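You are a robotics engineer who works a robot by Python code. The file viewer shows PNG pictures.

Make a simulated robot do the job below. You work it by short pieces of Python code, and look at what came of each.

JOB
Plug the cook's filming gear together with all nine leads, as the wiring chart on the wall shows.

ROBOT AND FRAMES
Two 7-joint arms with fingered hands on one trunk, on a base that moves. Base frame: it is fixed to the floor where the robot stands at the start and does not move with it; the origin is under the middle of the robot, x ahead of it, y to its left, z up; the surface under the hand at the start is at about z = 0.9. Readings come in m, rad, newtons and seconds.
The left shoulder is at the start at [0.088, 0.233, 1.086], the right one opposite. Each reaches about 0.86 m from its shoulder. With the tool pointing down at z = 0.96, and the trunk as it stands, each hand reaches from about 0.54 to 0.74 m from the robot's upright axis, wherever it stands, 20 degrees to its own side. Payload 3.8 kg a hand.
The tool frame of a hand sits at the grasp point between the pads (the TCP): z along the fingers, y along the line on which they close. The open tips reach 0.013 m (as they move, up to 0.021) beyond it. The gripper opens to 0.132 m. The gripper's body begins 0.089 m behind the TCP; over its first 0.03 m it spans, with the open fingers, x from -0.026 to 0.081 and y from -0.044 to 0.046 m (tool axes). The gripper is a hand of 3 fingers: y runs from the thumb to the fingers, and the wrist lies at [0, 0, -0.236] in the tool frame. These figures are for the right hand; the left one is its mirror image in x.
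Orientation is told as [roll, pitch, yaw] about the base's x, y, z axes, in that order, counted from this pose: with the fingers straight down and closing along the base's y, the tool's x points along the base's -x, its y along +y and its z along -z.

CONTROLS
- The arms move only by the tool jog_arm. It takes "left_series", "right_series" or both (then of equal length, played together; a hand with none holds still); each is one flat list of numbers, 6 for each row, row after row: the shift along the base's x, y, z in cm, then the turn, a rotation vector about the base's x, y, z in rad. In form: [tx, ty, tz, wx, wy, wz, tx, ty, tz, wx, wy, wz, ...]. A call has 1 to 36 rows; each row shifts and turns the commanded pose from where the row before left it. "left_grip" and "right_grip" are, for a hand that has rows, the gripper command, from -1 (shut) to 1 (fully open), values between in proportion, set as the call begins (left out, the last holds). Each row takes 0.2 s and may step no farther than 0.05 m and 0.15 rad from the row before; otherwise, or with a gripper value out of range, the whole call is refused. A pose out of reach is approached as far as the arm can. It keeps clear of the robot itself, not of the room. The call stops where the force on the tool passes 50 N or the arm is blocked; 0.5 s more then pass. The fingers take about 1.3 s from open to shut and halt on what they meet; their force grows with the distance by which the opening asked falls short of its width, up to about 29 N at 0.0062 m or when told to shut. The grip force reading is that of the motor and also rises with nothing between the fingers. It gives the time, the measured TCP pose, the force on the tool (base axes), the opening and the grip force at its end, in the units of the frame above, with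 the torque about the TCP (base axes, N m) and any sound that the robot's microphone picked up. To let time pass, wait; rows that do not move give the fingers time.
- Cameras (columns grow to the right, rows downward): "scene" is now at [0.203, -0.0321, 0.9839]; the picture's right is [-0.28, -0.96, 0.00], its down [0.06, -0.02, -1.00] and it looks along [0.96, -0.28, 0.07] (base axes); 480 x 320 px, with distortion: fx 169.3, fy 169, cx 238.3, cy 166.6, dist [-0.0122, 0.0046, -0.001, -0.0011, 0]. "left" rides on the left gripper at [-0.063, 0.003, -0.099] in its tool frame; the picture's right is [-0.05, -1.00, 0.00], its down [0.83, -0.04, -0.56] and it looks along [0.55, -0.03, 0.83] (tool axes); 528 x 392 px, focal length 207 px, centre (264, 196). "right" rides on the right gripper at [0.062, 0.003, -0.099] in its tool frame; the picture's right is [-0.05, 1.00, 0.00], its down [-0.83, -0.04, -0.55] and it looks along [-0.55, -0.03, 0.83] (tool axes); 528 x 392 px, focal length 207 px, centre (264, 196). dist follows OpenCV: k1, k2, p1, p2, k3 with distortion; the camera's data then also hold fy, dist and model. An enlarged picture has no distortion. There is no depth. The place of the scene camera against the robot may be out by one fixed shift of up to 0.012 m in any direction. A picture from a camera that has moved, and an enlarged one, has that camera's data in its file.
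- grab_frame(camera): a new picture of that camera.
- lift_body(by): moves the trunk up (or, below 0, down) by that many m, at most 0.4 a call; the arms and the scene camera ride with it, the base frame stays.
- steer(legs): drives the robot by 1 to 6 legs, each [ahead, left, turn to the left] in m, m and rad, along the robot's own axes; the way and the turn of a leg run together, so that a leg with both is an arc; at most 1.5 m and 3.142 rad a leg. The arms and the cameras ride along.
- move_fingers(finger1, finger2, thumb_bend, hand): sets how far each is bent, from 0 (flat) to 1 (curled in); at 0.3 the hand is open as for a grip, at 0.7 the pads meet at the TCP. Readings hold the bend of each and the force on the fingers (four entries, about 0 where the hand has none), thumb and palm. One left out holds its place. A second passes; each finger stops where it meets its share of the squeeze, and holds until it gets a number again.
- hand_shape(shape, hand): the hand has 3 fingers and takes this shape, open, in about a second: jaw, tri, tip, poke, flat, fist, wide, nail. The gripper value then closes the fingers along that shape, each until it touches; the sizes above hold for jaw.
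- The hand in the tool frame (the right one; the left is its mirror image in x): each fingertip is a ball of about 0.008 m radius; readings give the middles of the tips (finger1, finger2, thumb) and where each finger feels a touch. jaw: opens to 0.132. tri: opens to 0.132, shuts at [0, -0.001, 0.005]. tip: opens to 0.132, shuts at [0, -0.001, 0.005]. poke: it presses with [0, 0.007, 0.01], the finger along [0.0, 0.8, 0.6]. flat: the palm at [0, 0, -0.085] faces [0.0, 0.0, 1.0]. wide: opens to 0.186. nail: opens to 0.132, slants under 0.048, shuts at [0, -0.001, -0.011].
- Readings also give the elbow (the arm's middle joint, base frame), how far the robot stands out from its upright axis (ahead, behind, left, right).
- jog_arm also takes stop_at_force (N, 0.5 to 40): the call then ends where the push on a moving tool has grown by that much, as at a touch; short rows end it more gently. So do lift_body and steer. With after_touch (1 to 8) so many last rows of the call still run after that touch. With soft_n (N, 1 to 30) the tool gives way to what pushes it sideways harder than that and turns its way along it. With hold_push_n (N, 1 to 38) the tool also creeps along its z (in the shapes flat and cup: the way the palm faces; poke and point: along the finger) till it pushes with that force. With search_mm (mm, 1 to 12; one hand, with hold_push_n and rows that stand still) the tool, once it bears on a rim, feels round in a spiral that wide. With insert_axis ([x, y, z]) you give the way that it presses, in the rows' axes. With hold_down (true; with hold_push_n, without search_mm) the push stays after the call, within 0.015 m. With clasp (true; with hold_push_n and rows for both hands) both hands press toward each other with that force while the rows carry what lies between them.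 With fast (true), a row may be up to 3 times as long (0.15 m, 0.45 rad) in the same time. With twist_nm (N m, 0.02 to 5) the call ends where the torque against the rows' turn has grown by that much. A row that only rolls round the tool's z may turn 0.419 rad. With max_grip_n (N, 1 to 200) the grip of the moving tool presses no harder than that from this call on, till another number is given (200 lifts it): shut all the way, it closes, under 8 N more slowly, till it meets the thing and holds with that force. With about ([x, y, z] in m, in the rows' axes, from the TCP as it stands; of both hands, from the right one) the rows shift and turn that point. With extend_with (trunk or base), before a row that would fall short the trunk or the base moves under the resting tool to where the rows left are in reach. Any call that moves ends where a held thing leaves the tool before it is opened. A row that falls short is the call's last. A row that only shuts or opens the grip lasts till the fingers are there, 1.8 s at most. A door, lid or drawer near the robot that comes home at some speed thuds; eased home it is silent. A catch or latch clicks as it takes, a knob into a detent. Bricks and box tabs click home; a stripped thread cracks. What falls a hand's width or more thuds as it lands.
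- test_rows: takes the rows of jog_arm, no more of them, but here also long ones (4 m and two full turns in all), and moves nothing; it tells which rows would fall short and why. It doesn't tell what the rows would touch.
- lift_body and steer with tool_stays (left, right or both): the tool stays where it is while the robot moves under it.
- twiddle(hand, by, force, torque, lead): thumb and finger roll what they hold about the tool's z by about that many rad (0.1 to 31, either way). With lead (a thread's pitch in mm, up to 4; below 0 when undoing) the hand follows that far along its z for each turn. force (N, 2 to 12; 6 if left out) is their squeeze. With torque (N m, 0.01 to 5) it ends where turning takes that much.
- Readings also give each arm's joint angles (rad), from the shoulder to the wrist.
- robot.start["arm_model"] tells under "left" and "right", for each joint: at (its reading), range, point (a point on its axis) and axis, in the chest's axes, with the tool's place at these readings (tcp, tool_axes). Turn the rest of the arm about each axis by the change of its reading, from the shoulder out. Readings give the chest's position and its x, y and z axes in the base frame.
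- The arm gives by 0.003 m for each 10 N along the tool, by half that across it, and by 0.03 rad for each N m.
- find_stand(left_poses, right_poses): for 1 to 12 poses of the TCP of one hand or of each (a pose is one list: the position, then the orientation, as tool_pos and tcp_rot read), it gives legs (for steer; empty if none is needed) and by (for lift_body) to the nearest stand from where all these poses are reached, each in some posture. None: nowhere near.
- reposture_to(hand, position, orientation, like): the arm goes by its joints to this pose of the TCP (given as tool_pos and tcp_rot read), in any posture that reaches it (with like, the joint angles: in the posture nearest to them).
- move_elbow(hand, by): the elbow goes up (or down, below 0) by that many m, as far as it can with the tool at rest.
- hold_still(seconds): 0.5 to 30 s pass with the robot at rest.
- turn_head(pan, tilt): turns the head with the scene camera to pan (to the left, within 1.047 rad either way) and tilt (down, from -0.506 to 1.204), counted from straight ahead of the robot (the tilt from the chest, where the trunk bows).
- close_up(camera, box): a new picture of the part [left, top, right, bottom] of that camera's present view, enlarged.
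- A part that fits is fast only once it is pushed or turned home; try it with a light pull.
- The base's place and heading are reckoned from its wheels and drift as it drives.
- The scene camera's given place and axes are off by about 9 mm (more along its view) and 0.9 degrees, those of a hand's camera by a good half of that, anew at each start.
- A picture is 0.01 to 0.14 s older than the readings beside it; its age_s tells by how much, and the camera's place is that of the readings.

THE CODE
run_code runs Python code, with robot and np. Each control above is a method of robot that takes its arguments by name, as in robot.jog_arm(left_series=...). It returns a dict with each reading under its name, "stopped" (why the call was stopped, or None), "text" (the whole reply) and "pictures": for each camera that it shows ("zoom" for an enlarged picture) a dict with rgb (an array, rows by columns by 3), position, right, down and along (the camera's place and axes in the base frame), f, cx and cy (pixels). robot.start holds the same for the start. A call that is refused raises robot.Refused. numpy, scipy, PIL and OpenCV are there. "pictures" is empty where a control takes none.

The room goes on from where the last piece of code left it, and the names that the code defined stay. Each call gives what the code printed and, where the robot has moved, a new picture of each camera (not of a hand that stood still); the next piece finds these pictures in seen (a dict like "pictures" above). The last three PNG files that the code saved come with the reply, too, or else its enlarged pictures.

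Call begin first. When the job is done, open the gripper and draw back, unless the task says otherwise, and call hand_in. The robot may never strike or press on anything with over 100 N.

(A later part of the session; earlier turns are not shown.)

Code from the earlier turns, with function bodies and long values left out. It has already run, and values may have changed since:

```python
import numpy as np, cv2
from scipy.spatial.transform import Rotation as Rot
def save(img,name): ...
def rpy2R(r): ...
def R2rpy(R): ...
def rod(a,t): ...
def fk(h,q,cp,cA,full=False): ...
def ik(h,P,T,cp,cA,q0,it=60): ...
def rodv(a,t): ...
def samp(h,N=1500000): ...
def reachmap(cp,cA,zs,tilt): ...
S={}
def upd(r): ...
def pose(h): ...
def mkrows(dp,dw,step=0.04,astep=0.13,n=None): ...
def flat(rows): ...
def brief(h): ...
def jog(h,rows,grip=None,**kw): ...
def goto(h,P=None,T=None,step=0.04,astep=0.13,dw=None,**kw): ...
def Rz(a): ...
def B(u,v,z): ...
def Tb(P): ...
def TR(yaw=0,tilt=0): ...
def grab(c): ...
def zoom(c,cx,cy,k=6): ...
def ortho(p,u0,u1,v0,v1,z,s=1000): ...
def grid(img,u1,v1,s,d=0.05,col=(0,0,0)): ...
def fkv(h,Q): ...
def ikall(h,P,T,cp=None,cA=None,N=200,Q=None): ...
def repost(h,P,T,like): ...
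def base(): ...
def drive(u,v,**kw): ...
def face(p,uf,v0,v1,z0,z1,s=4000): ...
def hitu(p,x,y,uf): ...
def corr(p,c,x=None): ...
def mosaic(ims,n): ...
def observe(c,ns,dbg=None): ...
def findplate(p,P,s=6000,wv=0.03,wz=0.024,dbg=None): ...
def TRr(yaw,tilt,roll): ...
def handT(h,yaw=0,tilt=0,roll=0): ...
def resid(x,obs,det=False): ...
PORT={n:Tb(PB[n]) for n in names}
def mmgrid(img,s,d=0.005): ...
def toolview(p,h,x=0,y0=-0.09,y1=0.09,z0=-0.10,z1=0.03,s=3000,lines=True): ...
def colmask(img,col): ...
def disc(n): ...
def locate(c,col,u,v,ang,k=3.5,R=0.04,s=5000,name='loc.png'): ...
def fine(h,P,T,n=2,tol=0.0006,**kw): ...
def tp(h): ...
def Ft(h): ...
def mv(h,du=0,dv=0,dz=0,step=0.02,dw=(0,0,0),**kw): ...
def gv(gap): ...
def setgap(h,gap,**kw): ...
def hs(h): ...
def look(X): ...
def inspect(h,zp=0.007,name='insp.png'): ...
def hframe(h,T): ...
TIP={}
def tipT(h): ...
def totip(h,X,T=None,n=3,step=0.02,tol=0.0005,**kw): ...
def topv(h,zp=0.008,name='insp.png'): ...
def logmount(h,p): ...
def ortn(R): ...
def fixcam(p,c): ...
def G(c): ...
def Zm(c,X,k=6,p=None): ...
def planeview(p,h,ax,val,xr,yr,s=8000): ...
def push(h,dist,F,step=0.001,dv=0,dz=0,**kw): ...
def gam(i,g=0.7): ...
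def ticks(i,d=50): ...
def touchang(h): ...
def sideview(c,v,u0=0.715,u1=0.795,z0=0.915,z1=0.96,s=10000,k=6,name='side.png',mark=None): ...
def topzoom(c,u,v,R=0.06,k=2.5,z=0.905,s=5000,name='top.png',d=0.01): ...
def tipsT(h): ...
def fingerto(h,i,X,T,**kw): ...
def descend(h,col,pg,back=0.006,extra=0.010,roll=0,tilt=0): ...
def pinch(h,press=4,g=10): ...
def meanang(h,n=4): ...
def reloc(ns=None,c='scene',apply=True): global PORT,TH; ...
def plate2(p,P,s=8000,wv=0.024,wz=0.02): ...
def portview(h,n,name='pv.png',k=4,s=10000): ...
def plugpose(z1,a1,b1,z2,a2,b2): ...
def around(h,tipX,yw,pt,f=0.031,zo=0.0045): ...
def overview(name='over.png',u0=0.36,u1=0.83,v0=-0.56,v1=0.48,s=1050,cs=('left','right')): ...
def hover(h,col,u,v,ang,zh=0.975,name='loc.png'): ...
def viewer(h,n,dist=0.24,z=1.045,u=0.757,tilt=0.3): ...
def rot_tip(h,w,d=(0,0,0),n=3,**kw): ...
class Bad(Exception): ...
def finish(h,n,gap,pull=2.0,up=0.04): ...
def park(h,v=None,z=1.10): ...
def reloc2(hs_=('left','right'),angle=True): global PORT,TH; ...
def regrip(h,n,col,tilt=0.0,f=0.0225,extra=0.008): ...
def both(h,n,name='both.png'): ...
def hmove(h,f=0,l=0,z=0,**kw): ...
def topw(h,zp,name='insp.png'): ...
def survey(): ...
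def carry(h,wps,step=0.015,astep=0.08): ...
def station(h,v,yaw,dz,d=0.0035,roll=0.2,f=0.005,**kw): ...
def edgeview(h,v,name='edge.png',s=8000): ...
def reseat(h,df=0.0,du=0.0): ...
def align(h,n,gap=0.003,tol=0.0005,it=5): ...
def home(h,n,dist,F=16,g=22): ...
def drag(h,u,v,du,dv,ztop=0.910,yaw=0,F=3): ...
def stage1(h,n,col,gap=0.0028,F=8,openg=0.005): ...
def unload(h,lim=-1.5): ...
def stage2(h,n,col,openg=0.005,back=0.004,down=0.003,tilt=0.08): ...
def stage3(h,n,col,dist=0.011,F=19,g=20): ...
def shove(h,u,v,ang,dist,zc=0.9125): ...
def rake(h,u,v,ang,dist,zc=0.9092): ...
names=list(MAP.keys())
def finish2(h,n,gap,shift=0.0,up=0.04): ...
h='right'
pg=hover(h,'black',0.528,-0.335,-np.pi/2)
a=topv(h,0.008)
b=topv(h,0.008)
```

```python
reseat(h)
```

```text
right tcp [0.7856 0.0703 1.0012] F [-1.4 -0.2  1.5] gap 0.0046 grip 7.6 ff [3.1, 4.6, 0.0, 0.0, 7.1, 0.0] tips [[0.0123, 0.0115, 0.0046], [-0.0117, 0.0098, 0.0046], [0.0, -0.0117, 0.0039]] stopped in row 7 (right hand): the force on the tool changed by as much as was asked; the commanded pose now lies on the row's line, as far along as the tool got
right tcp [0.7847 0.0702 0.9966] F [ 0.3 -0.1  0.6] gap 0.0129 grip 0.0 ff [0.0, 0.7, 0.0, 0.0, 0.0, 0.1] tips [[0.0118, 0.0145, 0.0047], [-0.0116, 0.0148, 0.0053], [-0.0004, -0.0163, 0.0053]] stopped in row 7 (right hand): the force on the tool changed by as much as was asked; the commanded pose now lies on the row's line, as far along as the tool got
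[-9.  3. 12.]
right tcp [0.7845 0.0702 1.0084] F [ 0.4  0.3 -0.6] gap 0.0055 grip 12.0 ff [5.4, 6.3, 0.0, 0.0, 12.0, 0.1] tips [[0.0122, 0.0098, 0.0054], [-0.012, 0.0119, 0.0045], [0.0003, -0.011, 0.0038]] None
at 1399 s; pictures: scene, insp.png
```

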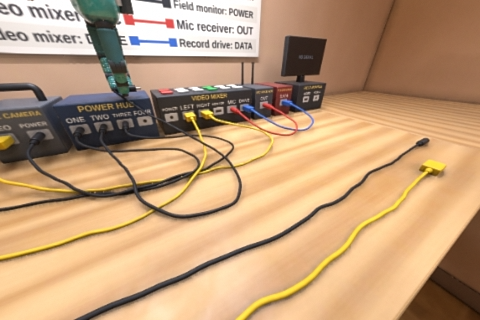

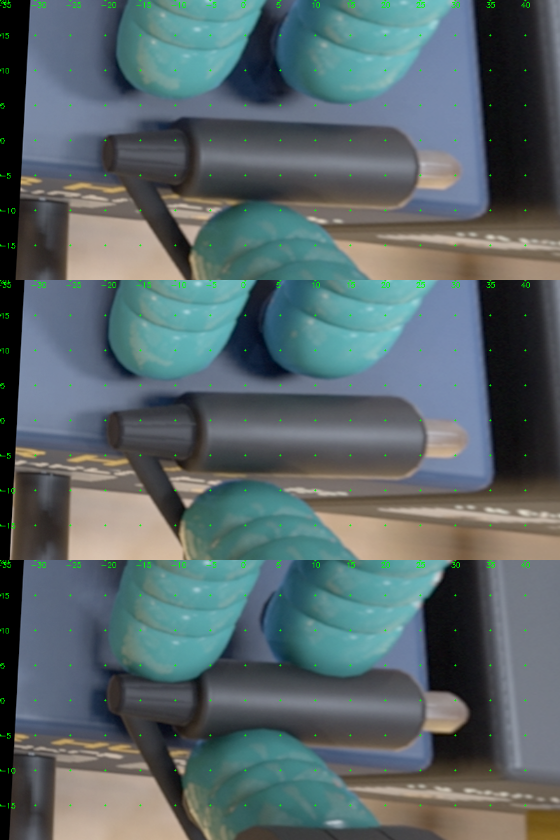

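```python
n='MP'
carry(h,[(0.76,0.06,1.02,-1.35),(0.725,0.03,1.015,-0.8),(0.70,0.0,1.0,-0.25),(0.695,-0.004,0.98,0.05)])
TIP[h]=dict(o=np.array([0.0318,-0.0018,0.0048]),T=handT(h,0.05,0))
totip(h,PORT[n]+[-0.035,0.003,0.02],n=1,step=0.01,astep=0.08)
viewer('left',n,0.27)
totip(h,PORT[n]+[-0.012,0.003,0.002],n=2,stop_at_force=3); upd(robot.hold_still(seconds=0.5)); hs(h); print(touchang(h))
both(h,n); topv(h,0.005)
```

```text
at [0.76  0.059 1.019] F [0.1 0.3 0.3] gap 0.0055 [-10.0, 10.0, 13.0]
at [0.726 0.03  1.016] F [-0.4 -0.2  0.4] gap 0.0055 [-13.0, 3.0, 11.0]
at [0.698 0.    0.998] F [-0.2 -1.4  0. ] gap 0.0055 [-12.0, 3.0, 13.0]
at [ 0.696 -0.003  0.983] F [ 0.5  0.1 -0.3] gap 0.0055 [-8.0, 9.0, 16.0]
right tcp [ 0.7388 -0.0029  0.9463] F [-0.7 -0.2 -0.7] gap 0.0055 grip 11.6 ff [5.5, 6.1, 0.1, 0.1, 11.7, 0.0] tips [[0.0122, 0.0098, 0.0054], [-0.012, 0.0119, 0.0045], [0.0003, -0.011, 0.0038]] None
[-10.0, 5.0, 9.0]
plate [ 0.782  -0.005   0.9398] w 0.0274 hole-tip mm [12.4 -2.6 -1.4]
at 1413 s; pictures: scene, right, left, both.png, insp.png
```

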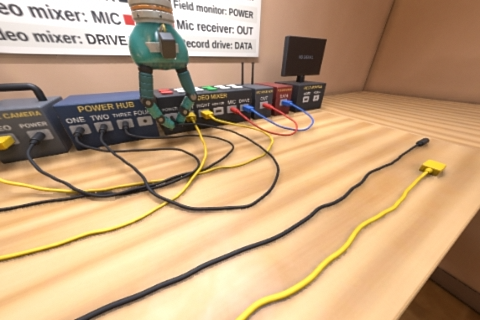

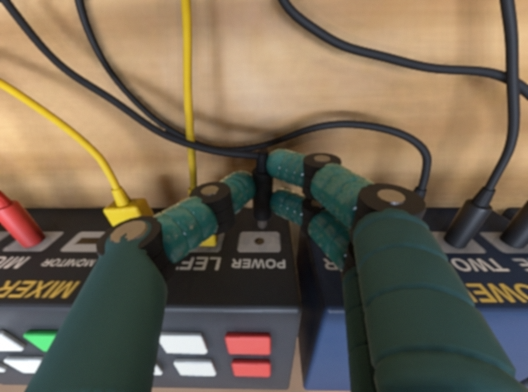

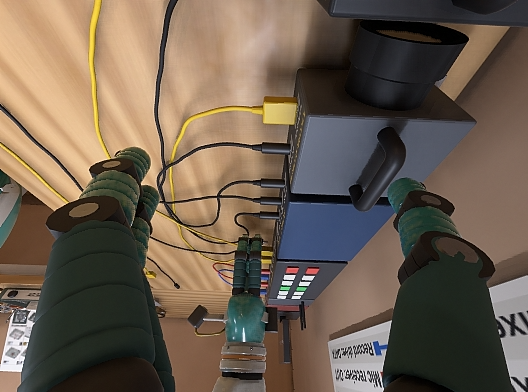

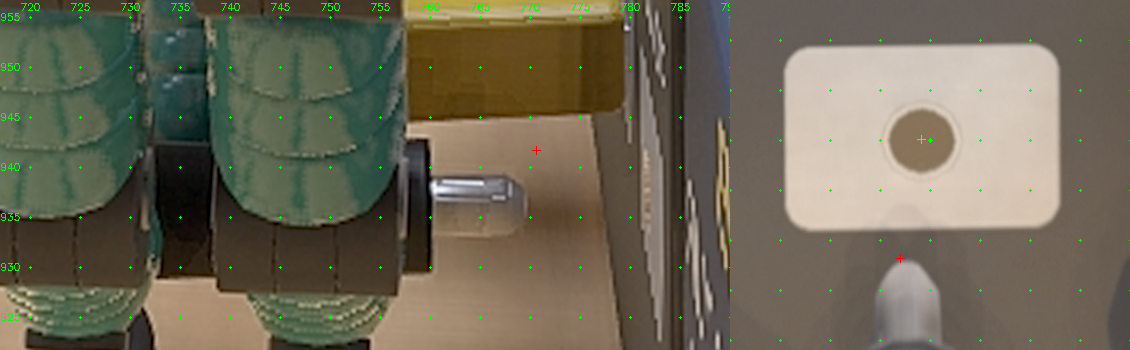

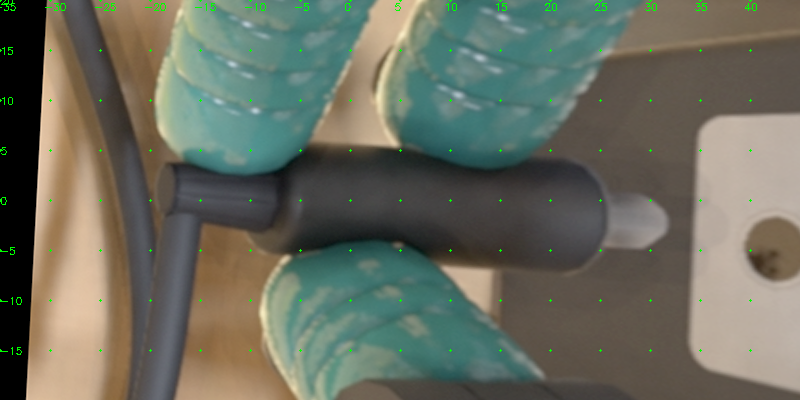

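```python
goto('left',B(0.70,0.30,1.09),handT('left',-1.2,0.1))
mv(h,-0.03,0,0.01,step=0.008)
carry(h,[(0.69,0.0,0.975,0.3),(0.70,0.03,0.98,0.8),(0.71,0.05,0.985,1.1)])
upd(robot.hold_still(seconds=0.5)); topv(h,0.005)
```

```text
at [ 0.69  -0.001  0.974] F [ 0.4 -0.1 -0.3] gap 0.0055 [-10.0, 0.0, 12.0]
at [0.702 0.031 0.981] F [0.4 0.5 0.3] gap 0.0055 [-25.0, 7.0, 14.0]
at [0.708 0.05  0.984] F [-0.3  0.1  0.5] gap 0.0055 [-17.0, 3.0, 18.0]
at 1421 s; pictures: scene, right, left, insp.png
```

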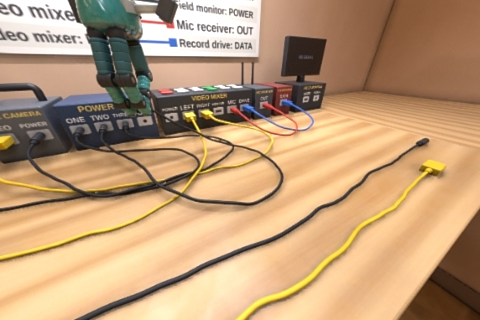

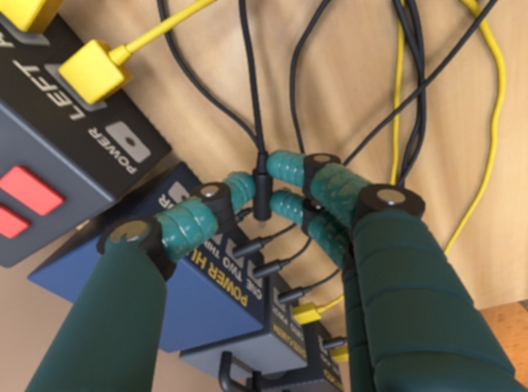

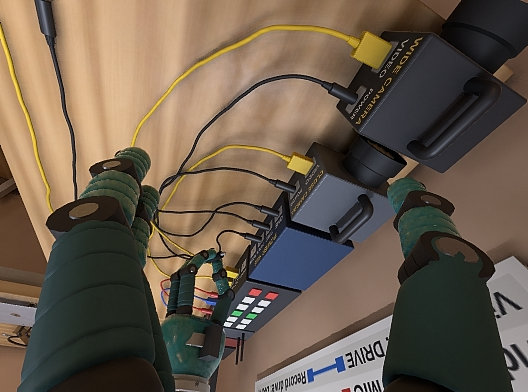

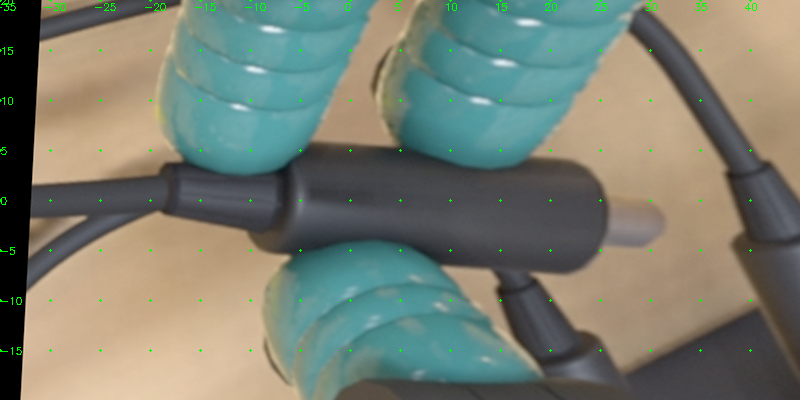

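```python
carry(h,[(0.67,0.0,0.975,0.9),(0.63,-0.07,0.97,0.5),(0.66,-0.03,0.97,0.25),(0.695,-0.004,0.97,0.05)])
TIP[h]=dict(o=np.array([0.031,-0.0024,0.0058]),T=handT(h,0.05,0))
PORT[n]=np.array([0.7815,-0.005,0.940])
totip(h,PORT[n]+[-0.035,0.002,0.012],n=1,step=0.01,astep=0.08)
viewer('left',n,0.27)
totip(h,PORT[n]+[-0.010,0.001,0.0],n=2,stop_at_force=3); upd(robot.hold_still(seconds=0.5)); hs(h); print(touchang(h))
both(h,n); topv(h,0.005)
```

```text
at [0.671 0.    0.974] F [ 0.   0.5 -0.2] gap 0.0055 [7.0, 5.0, 14.0]
at [ 0.63  -0.069  0.971] F [ 0.4 -0.4  0.3] gap 0.0055 [-4.0, 2.0, 10.0]
at [ 0.659 -0.031  0.97 ] F [-0.3  0.2 -0.6] gap 0.0055 [-27.0, 8.0, 13.0]
at [ 0.693 -0.002  0.97 ] F [-0.8 -0.1  0.9] gap 0.0055 [5.0, 4.0, 13.0]
right tcp [ 0.7409 -0.0034  0.9449] F [-0.3  1.1  0.1] gap 0.0055 grip 11.4 ff [5.7, 6.1, 0.1, 0.0, 11.5, 0.1] tips [[0.0122, 0.0098, 0.0054], [-0.012, 0.0119, 0.0045], [0.0003, -0.011, 0.0038]] None
[8.0, 4.0, 10.0]
plate [ 0.7815 -0.0052  0.9405] w 0.027 hole-tip mm [ 9.1 -0.7  0.8]
at 1433 s; pictures: scene, right, left, both.png, insp.png
```

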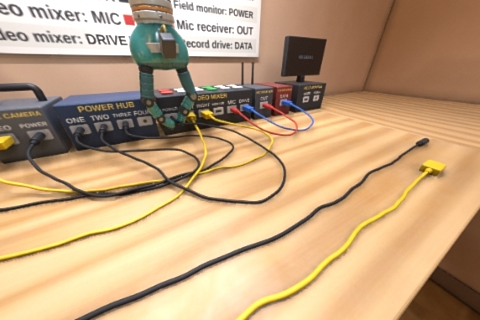

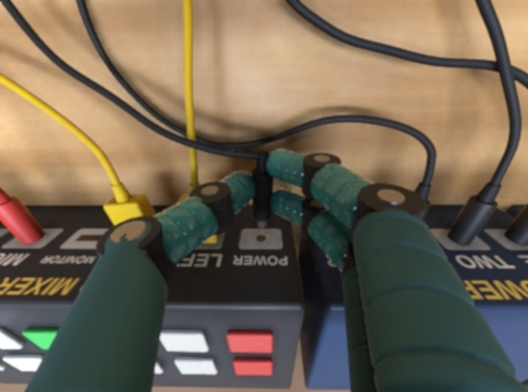

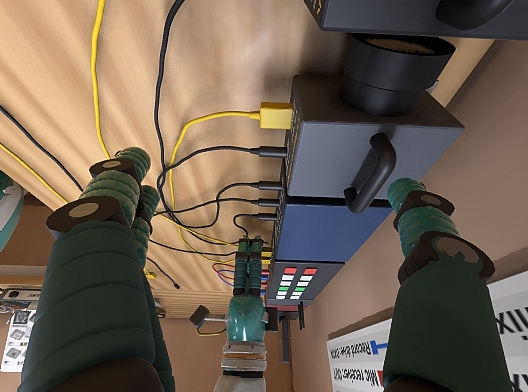

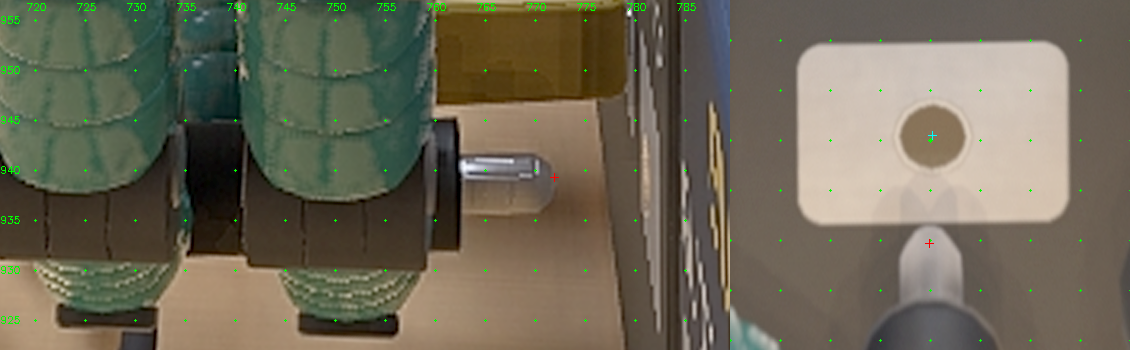

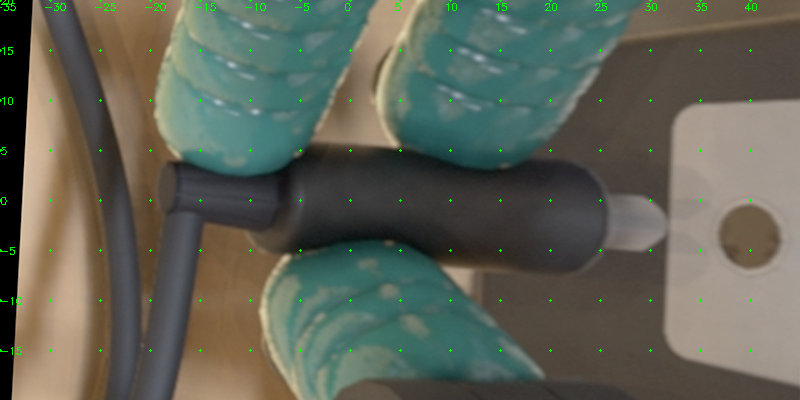

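```python
rot_tip(h,(0,-0.025,0),d=(0.004,0,0))
align(h,n,0.0035); hs(h); print(S['right_touch'])
print(home(h,n,0.018))
```

```text
plate [ 0.7815 -0.0047  0.9397] w 0.0272 hole-tip mm [5.4 0.  0.5]
right tcp [ 0.7453 -0.0036  0.9442] F [0.5 1.4 1.2] gap 0.0055 grip 12.3 ff [5.7, 6.1, 0.0, 0.1, 11.5, 0.0] tips [[0.0122, 0.0098, 0.0054], [-0.012, 0.0119, 0.0045], [0.0003, -0.011, 0.0038]] None
[[0.0082, 0.0075, 0.0058], [-0.0113, 0.006, 0.0053], [-0.0002, -0.0052, 0.0063]]
plate [ 0.7815 -0.0047  0.9397] w 0.0272 hole-tip mm [5.4 0.  0.5]
moved [10.1  1.9 -0.1] F [-6.  -1.7  2.1] gap 0.0045 stopped in row 18 (right hand): the force on the tool change []
[10.0, 18.0, 21.0]
right tcp [ 0.7549 -0.0032  0.9449] F [-6.  -1.7  2.1] gap 0.0045 grip 21.9 ff [11.0, 11.3, 0.0, 0.0, 22.8, 0.0] tips [[0.0122, 0.0098, 0.0054], [-0.0113, 0.011, 0.005], [0.0003, -0.011, 0.0038]] stopped in row 18 (right hand): the force on the tool changed by as much as was asked; the commanded pose now lies on the row's line, as far along as the tool got
plate [ 0.7815 -0.0046  0.9401] w 0.0274 hole-tip mm [-4.9 -1.   1. ]
None
at 1439 s; pictures: scene, right, both.png
```

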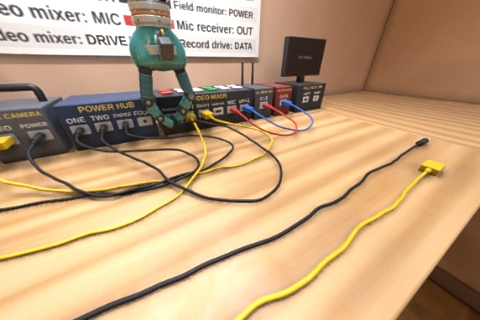

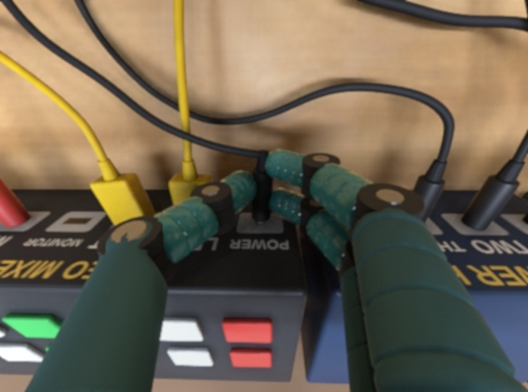

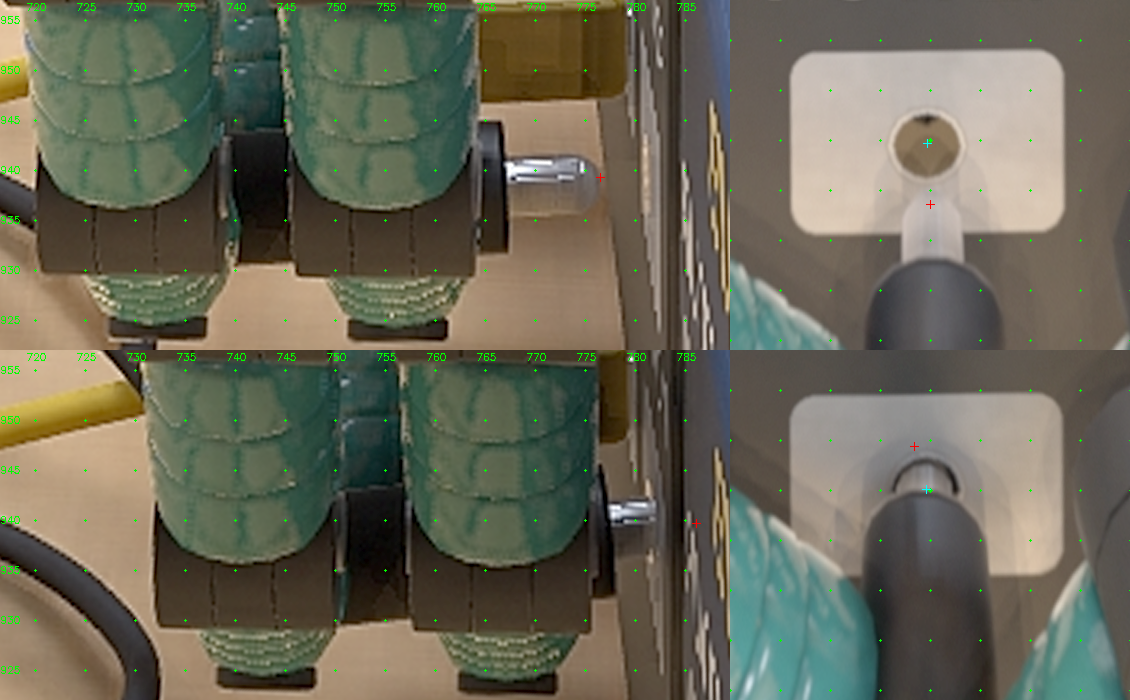

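```python
unload(h); hs(h); print(S['right_touch'])
TIP[h]['o']=np.array([0.0268,-0.002,0.0058])
rot_tip(h,(0,0.06,0),d=(0,0,0.0005),stop_at_force=4); upd(robot.hold_still(seconds=0.5)); hs(h); print(meanang(h,3)); both(h,n); topv(h,0.006)
```

```text
unloaded [-0.2 -0.3  2. ]
right tcp [ 0.7546 -0.0035  0.9449] F [ 0.3 -1.   2.9] gap 0.0044 grip 21.7 ff [10.0, 11.7, 0.0, 0.0, 21.4, 0.1] tips [[0.0122, 0.0098, 0.0054], [-0.0113, 0.011, 0.005], [0.0003, -0.011, 0.0038]] None
[[0.0104, 0.0064, 0.0062], [-0.0106, 0.0059, 0.0056], [-0.0012, -0.0052, 0.006]]
right tcp [ 0.7551 -0.0032  0.9451] F [-1.3  0.8  1.6] gap 0.0044 grip 21.8 ff [9.7, 12.3, 0.1, 0.0, 20.7, 0.1] tips [[0.0122, 0.0098, 0.0054], [-0.0113, 0.011, 0.005], [-0.0001, -0.01, 0.0036]] None
[23.  9. 24.]
plate [ 0.7815 -0.0056  0.9405] w 0.0271 hole-tip mm [-0.6 -0.5  1.7]
at 1444 s; pictures: scene, both.png, insp.png
```

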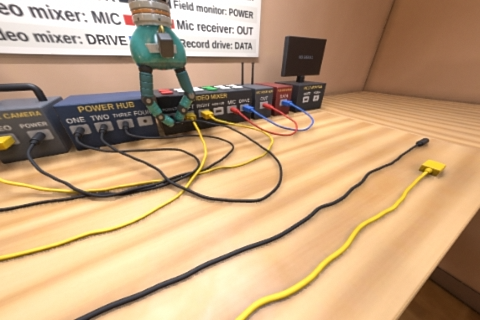

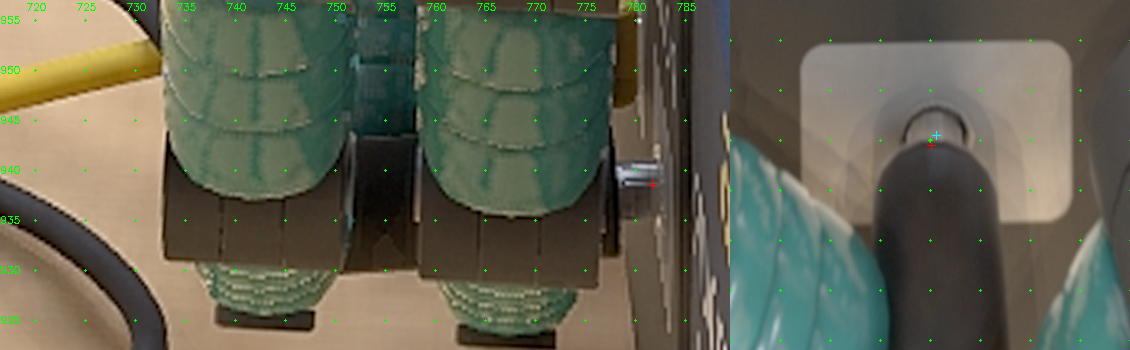

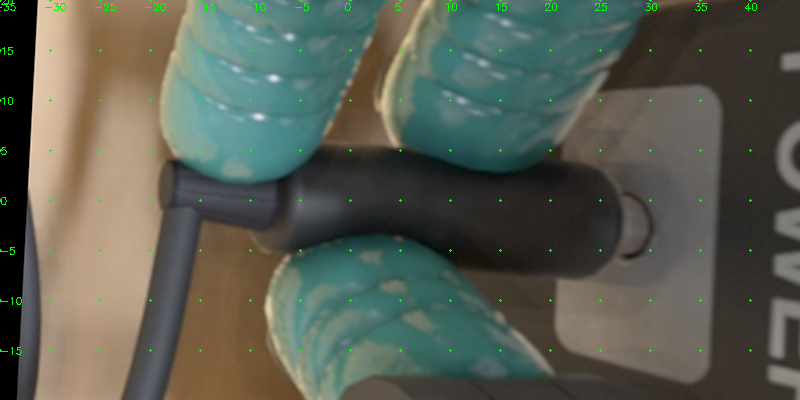

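```python
setgap(h,0.0145,max_grip_n=12); hs(h); print(S['right_touch'])
both(h,n,None); a=both.img
r=jog(h,mkrows(B(-0.002,0.0003,-0.0035),B(0,-0.13,0),n=5),stop_at_force=3.5); upd(robot.hold_still(seconds=0.5)); hs(h); print(S['right_touch'])
both(h,n,None); save(np.vstack([a,both.img]),'both.png'); topv(h,0.0045)
```

```text
right tcp [ 0.755  -0.0032  0.9455] F [ 0.4 -0.3  0.9] gap 0.0157 grip 0.1 ff [0.1, 0.1, 0.0, 0.0, 0.8, 0.0] tips [[0.0122, 0.0157, 0.0046], [-0.0117, 0.0158, 0.0052], [-0.0003, -0.0176, 0.0042]] None
[None, None, [-0.0001, -0.029, 0.0011]]
plate [ 0.7815 -0.0055  0.9403] w 0.0272 hole-tip mm [-0.5 -0.6  1.3]
right tcp [ 0.7521 -0.0013  0.9411] F [ 0.7  1.2 -0.2] gap 0.0139 grip 0.1 ff [0.0, 0.1, 0.1, 0.0, 0.1, 0.1] tips [[0.0112, 0.0149, 0.0046], [-0.0117, 0.0158, 0.0052], [0.0002, -0.0159, 0.0037]] None
[None, None, [0.0004, -0.0295, -0.0034]]
plate [ 0.7815 -0.0046  0.9397] w 0.0271 hole-tip mm [ 1.7 -1.6  1.9]
at 1447 s; pictures: scene, right, both.png, insp.png
```

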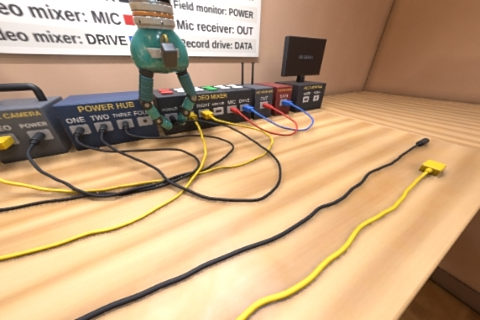

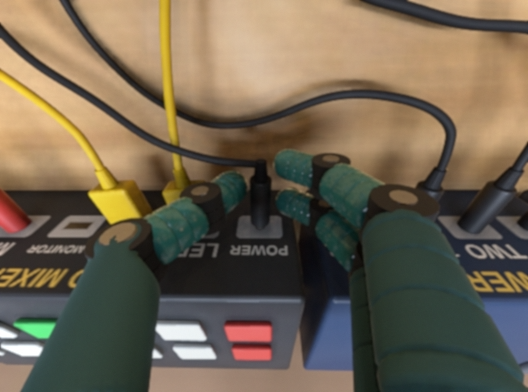

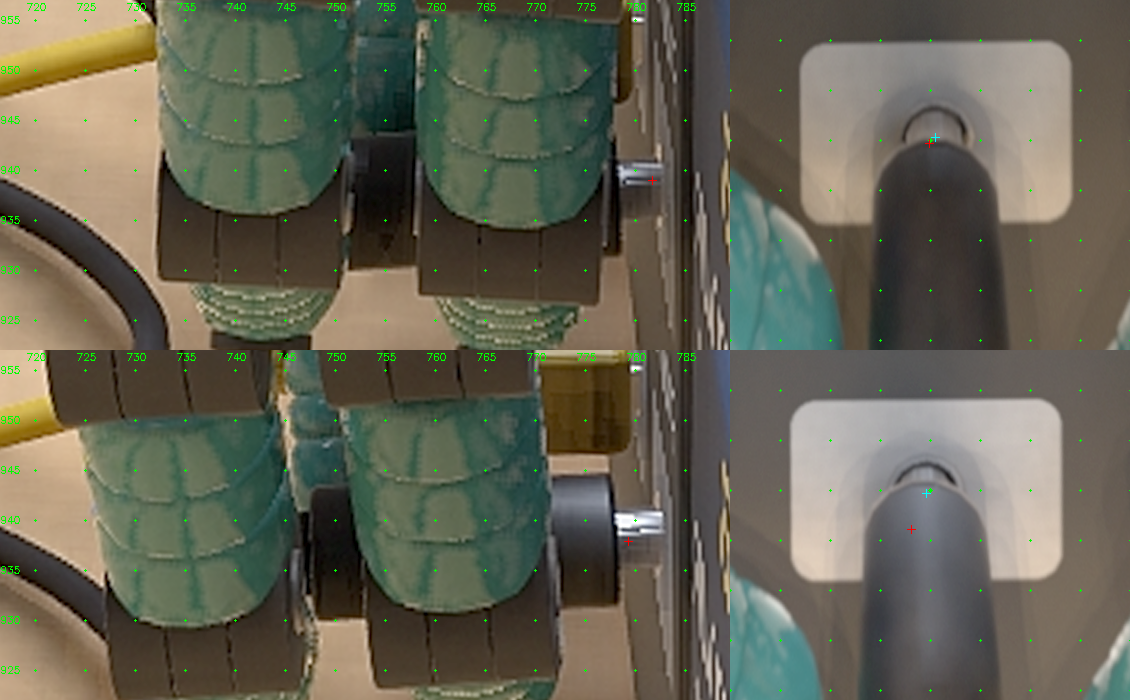

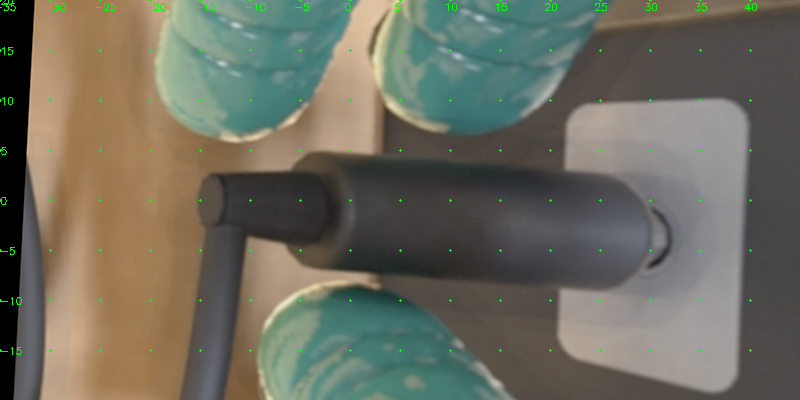

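```python
mv(h,0.0015,-0.0005,0.0008)
r=jog(h,[[0]*6],grip=-1,max_grip_n=12); hs(h); print(meanang(h,3)); both(h,n); topv(h,0.0035)
```

```text
right tcp [ 0.7544 -0.0042  0.9421] F [-0.5 -0.7 -0.1] gap 0.0066 grip 11.7 ff [4.4, 5.5, 0.1, 0.0, 10.8, 0.0] tips [[0.0123, 0.0111, 0.0053], [-0.0115, 0.0119, 0.0051], [0.0002, -0.0107, 0.0042]] None
[-25. -15.  -0.]
plate [ 0.7815 -0.0056  0.9405] w 0.027 hole-tip mm [ 0.1 -1.   1.9]
at 1451 s; pictures: scene, right, both.png, insp.png
```

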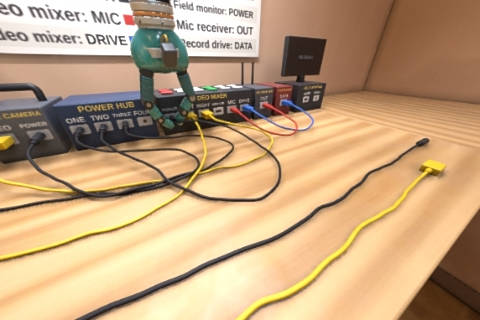

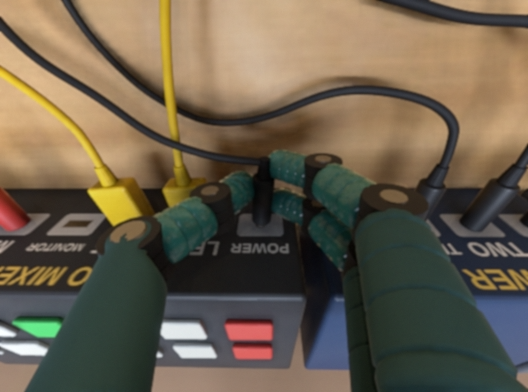

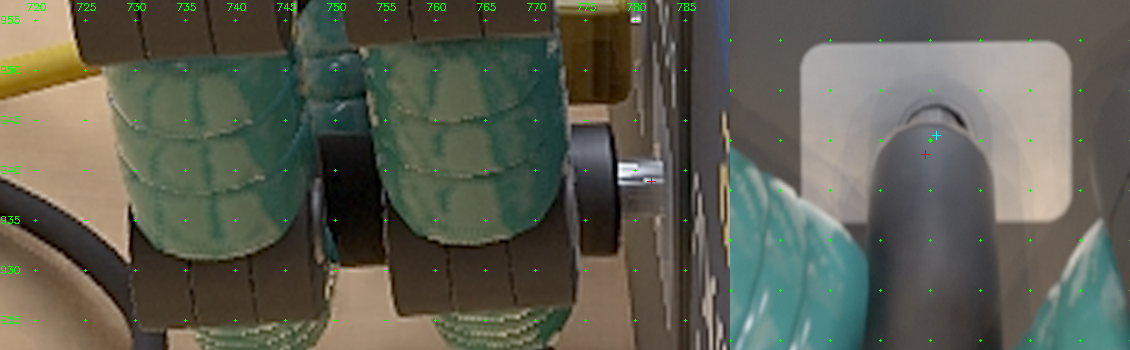

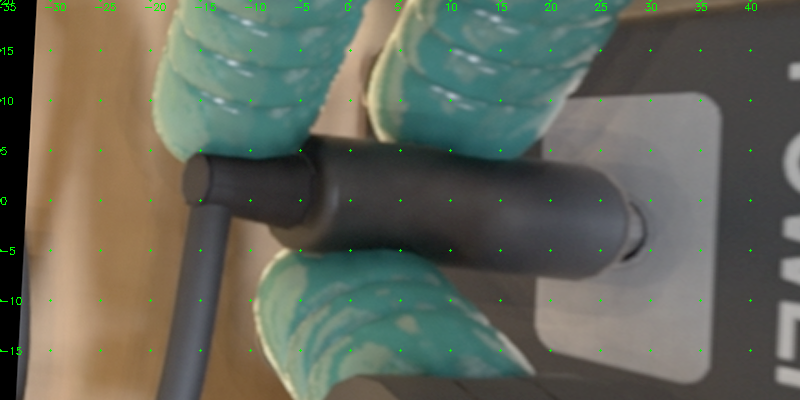

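```python
TIP[h]['o']=np.array([0.027,-0.003,0.0038])
rot_tip(h,(0,0.035,0.035),stop_at_force=4); upd(robot.hold_still(seconds=0.5)); hs(h)
print(home(h,n,0.011,F=18,g=19))
```

```text
right tcp [ 0.7526 -0.0054  0.9439] F [ 0.1 -1.3  0. ] gap 0.0067 grip 11.6 ff [4.3, 5.8, 0.0, 0.1, 10.9, 0.0] tips [[0.0123, 0.0111, 0.0053], [-0.0115, 0.0119, 0.0051], [0.0002, -0.0107, 0.0042]] None
plate [ 0.7815 -0.0056  0.9395] w 0.0275 hole-tip mm [ 1.5  0.1 -2.4]
moved [ 6.8  0.8 -0.3] F [-12.8  -0.5  -1.6] gap 0.0067  ['heard: snap']
[-38.0, -12.0, 3.0]
right tcp [ 0.7593 -0.0047  0.9436] F [-12.8  -0.5  -1.6] gap 0.0067 grip 18.7 ff [8.9, 8.6, 0.1, 0.0, 18.7, 0.0] tips [[0.0123, 0.0111, 0.0053], [-0.0115, 0.0119, 0.0051], [0.0003, -0.0097, 0.0033]] None
plate [ 0.7815 -0.0056  0.9407] w 0.0271 hole-tip mm [-5.   0.2 -0.6]
snap
at 1455 s; pictures: scene, right, both.png
```

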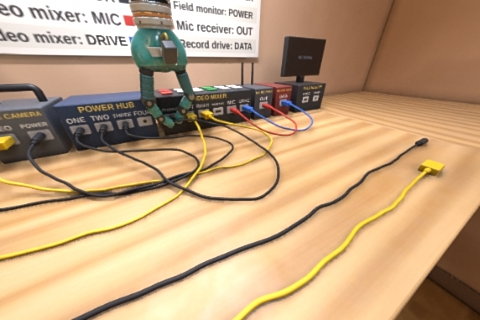

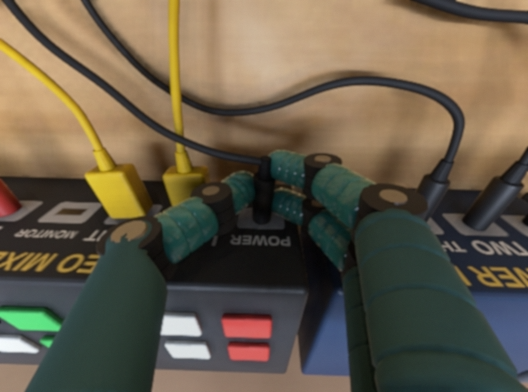

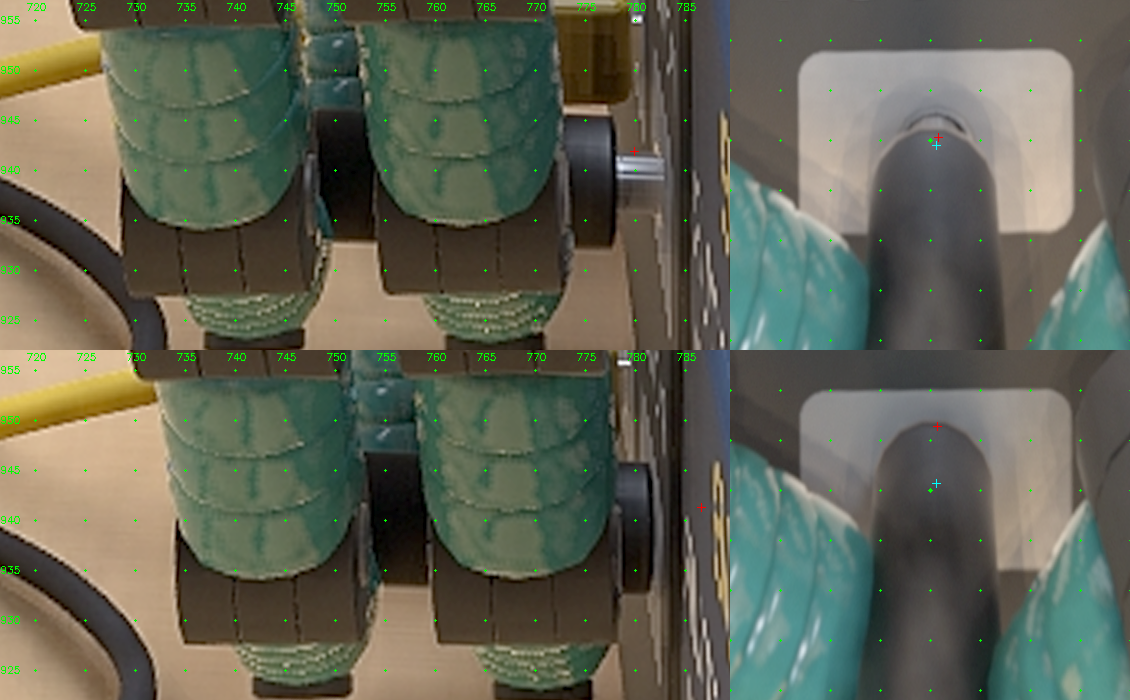

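```python
finish2(h,n,0.0155,0.0005)
```

```text
-10.3  -7.0  -5.2  -4.5  -2.4  -2.7  1.4  3.7  [ 3.7 -1.9 -1.5]
right tcp [ 0.7575 -0.0033  0.9443] F [0.2 0.5 0.8] gap 0.0175 grip 0.2 ff [0.1, 0.0, 0.0, 0.1, 0.9, 0.0] tips [[0.012, 0.0163, 0.0049], [-0.0113, 0.016, 0.0053], [-0.0002, -0.0172, 0.0047]] None
[None, None, [0.0, -0.0297, -0.0006]]
plate [ 0.7815 -0.0056  0.9415] w 0.0272 hole-tip mm [ -0.4   0.6 -43.6]
at 1466 s; pictures: scene, right, both.png
```

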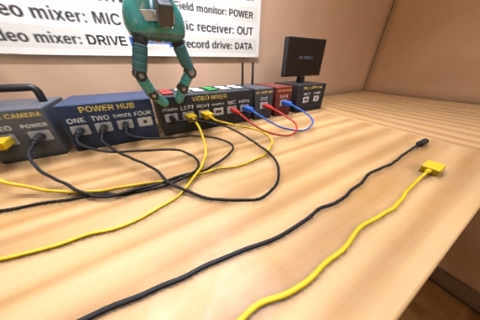

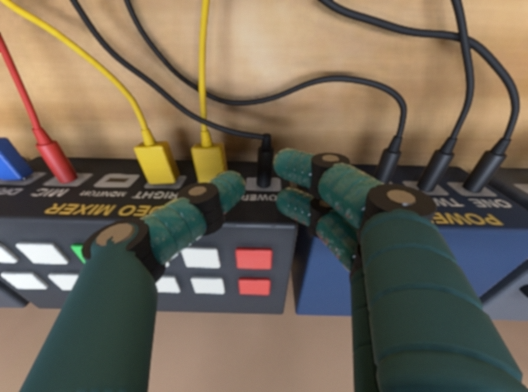

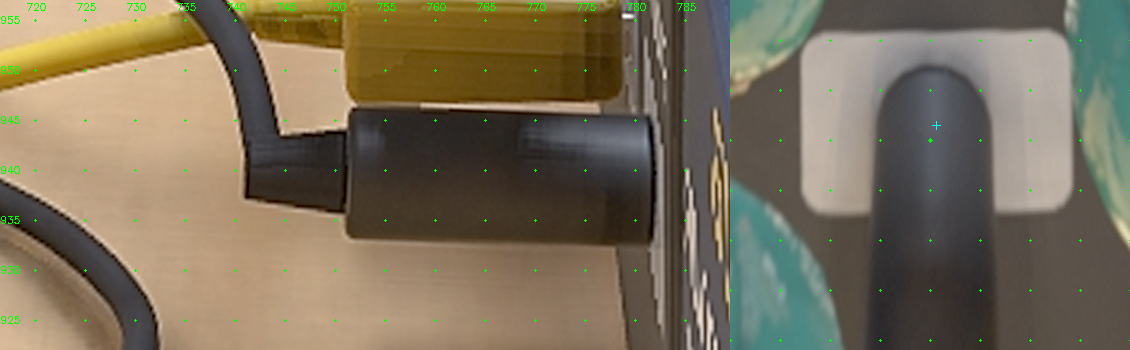

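```python
goto('left',B(0.68,0.28,1.09),handT('left',-0.7)); park('left'); park('right')
drive(0.15,-0.01)
goto('right',B(0.68,-0.13,1.05),handT('right',0)); goto('left',B(0.68,0.07,1.05),handT('left',0)); upd(robot.hold_still(seconds=0.5))
reloc2()
park('right')
h='left'
goto(h,B(0.54,0.27,1.05),handT(h,0.8))
p,t=pose(h); T=handT(h,np.pi/2)
rows=mkrows(B(0.457,0.272,1.0)-p,Rot.from_matrix(T@t.T).as_rotvec(),0.04,0.13)+mkrows([0,0,-0.086],[0,0,0],0.03)
print(robot.test_rows(left_series=flat(rows))['text'])
```

```text
base [ 0.1484 -0.0146  0.0044] None
reloc2 ['H4', 'MM'] dTH 0.0000 off [ 0.0025  0.0001 -0.    ] res 0.0021 base [ 0.1484 -0.0147  0.0044]
every row is in reach
left fingertips at the last pose, as now bent (base frame): [[0.584, 0.091, 0.907], [0.591, 0.114, 0.908], [0.445, 0.147, 0.908]]
at 1481 s; pictures: scene, right, left, 2582_zoom.png, 2584_zoom.png
```

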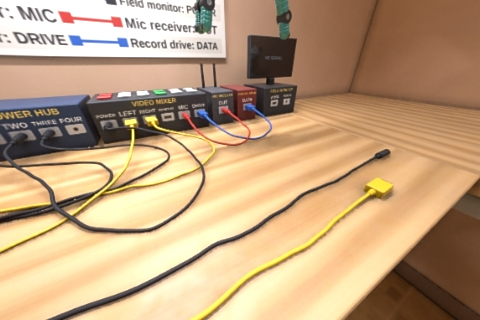

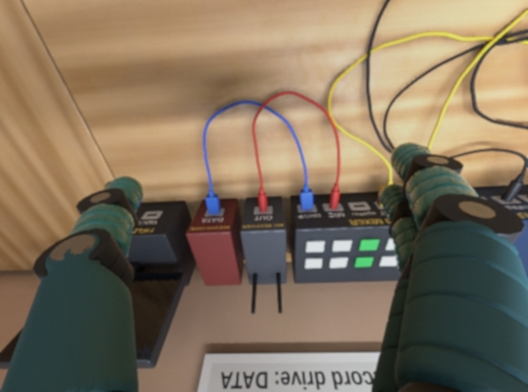

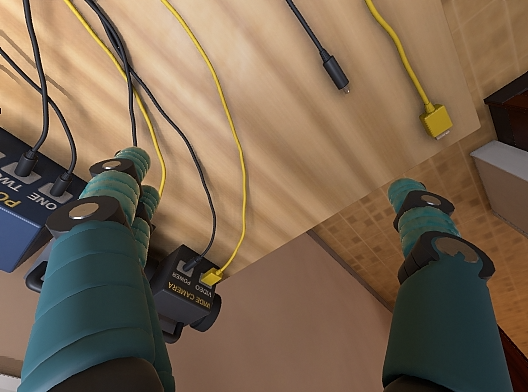

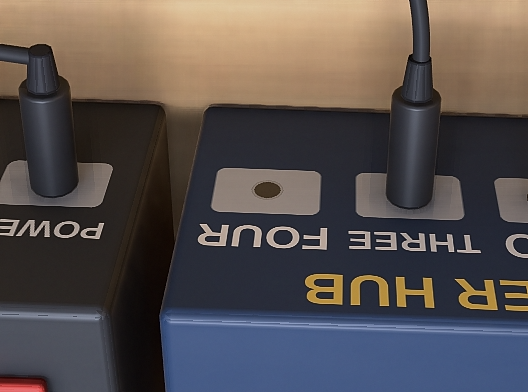

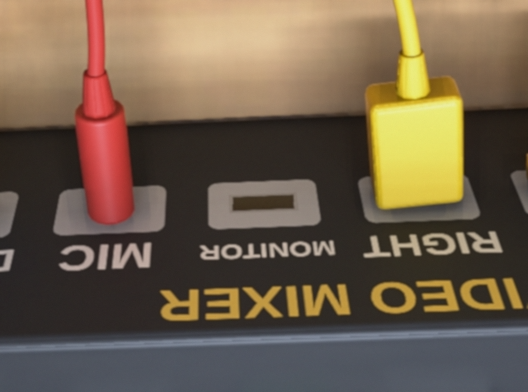

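```python
for nn in names: PORT[nn]=PORT[nn]-[0.0005,0,0]
pg=hover(h,'black',0.459,0.28,np.pi/2)
```

```text
plug [0.4591 0.2792 1.5921] size 0.0356 0.0108
at 1484 s; pictures: scene, left, loc.png
```

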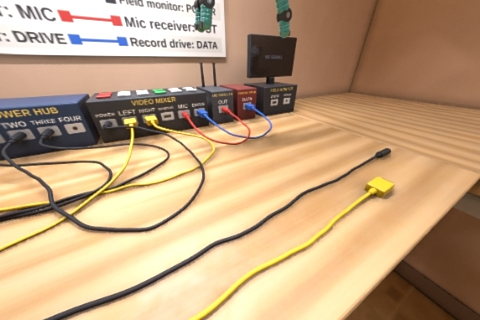

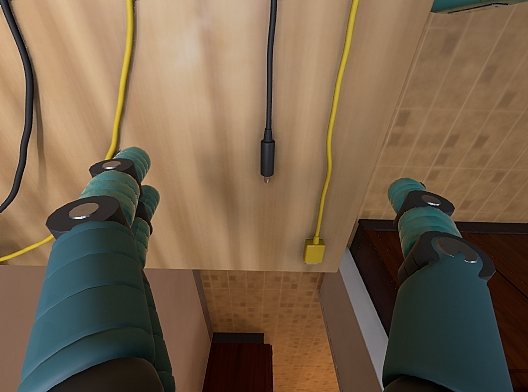

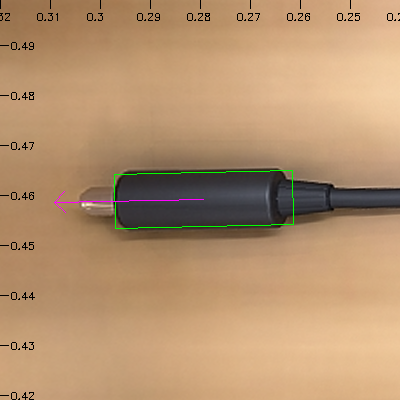

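```python
pg=np.array([0.4591,0.2797,1.592])
descend(h,'black',pg,back=0.006,extra=0.010)
if tp(h)[2]>0.917: raise Bad('high')
a=topv(h,0.008)
pinch(h,4,10); mv(h,dz=0.03,step=0.008); hs(h); print(meanang(h,3))
b=topv(h,0.008); save(np.vstack([a,b]),'insp.png')
```

```text
touch z 0.9137999999999998 True err [0.0019 0.0008]
left tcp [0.4631 0.2745 0.9138] F [-0.1  0.2  0.9] gap 0.0214 grip 0.1 ff [0.0, 0.0, 0.0, 0.0, 0.5, 0.0] tips [[-0.012, 0.0189, 0.0052], [0.0121, 0.0185, 0.0051], [0.0001, -0.0202, 0.0036]] stopped in row 11 (left hand): the force on the tool changed by as much as was asked; the commanded pose now lies on the row's line, as far along as the tool got
pressed [0.4634 0.2746 0.9135] [-0.9  0.3  4.6]
left tcp [0.4635 0.2745 0.9137] F [-1.  -1.2  3.7] gap 0.0068 grip 9.6 ff [2.8, 2.5, 0.0, 0.0, 6.3, 0.1] tips [[-0.0123, 0.01, 0.0052], [0.0122, 0.0103, 0.0047], [-0.0004, -0.014, 0.0037]] None
[38.0, 30.0, 50.0]
left tcp [0.464  0.2754 0.9421] F [ 0.   0.3 -1. ] gap 0.0054 grip 7.0 ff [3.0, 3.0, 0.0, 0.1, 6.2, 0.0] tips [[-0.0123, 0.01, 0.0052], [0.0122, 0.0103, 0.0047], [0.0003, -0.0131, 0.004]] None
[17. 20. 17.]
at 1497 s; pictures: scene, left, insp.png
```

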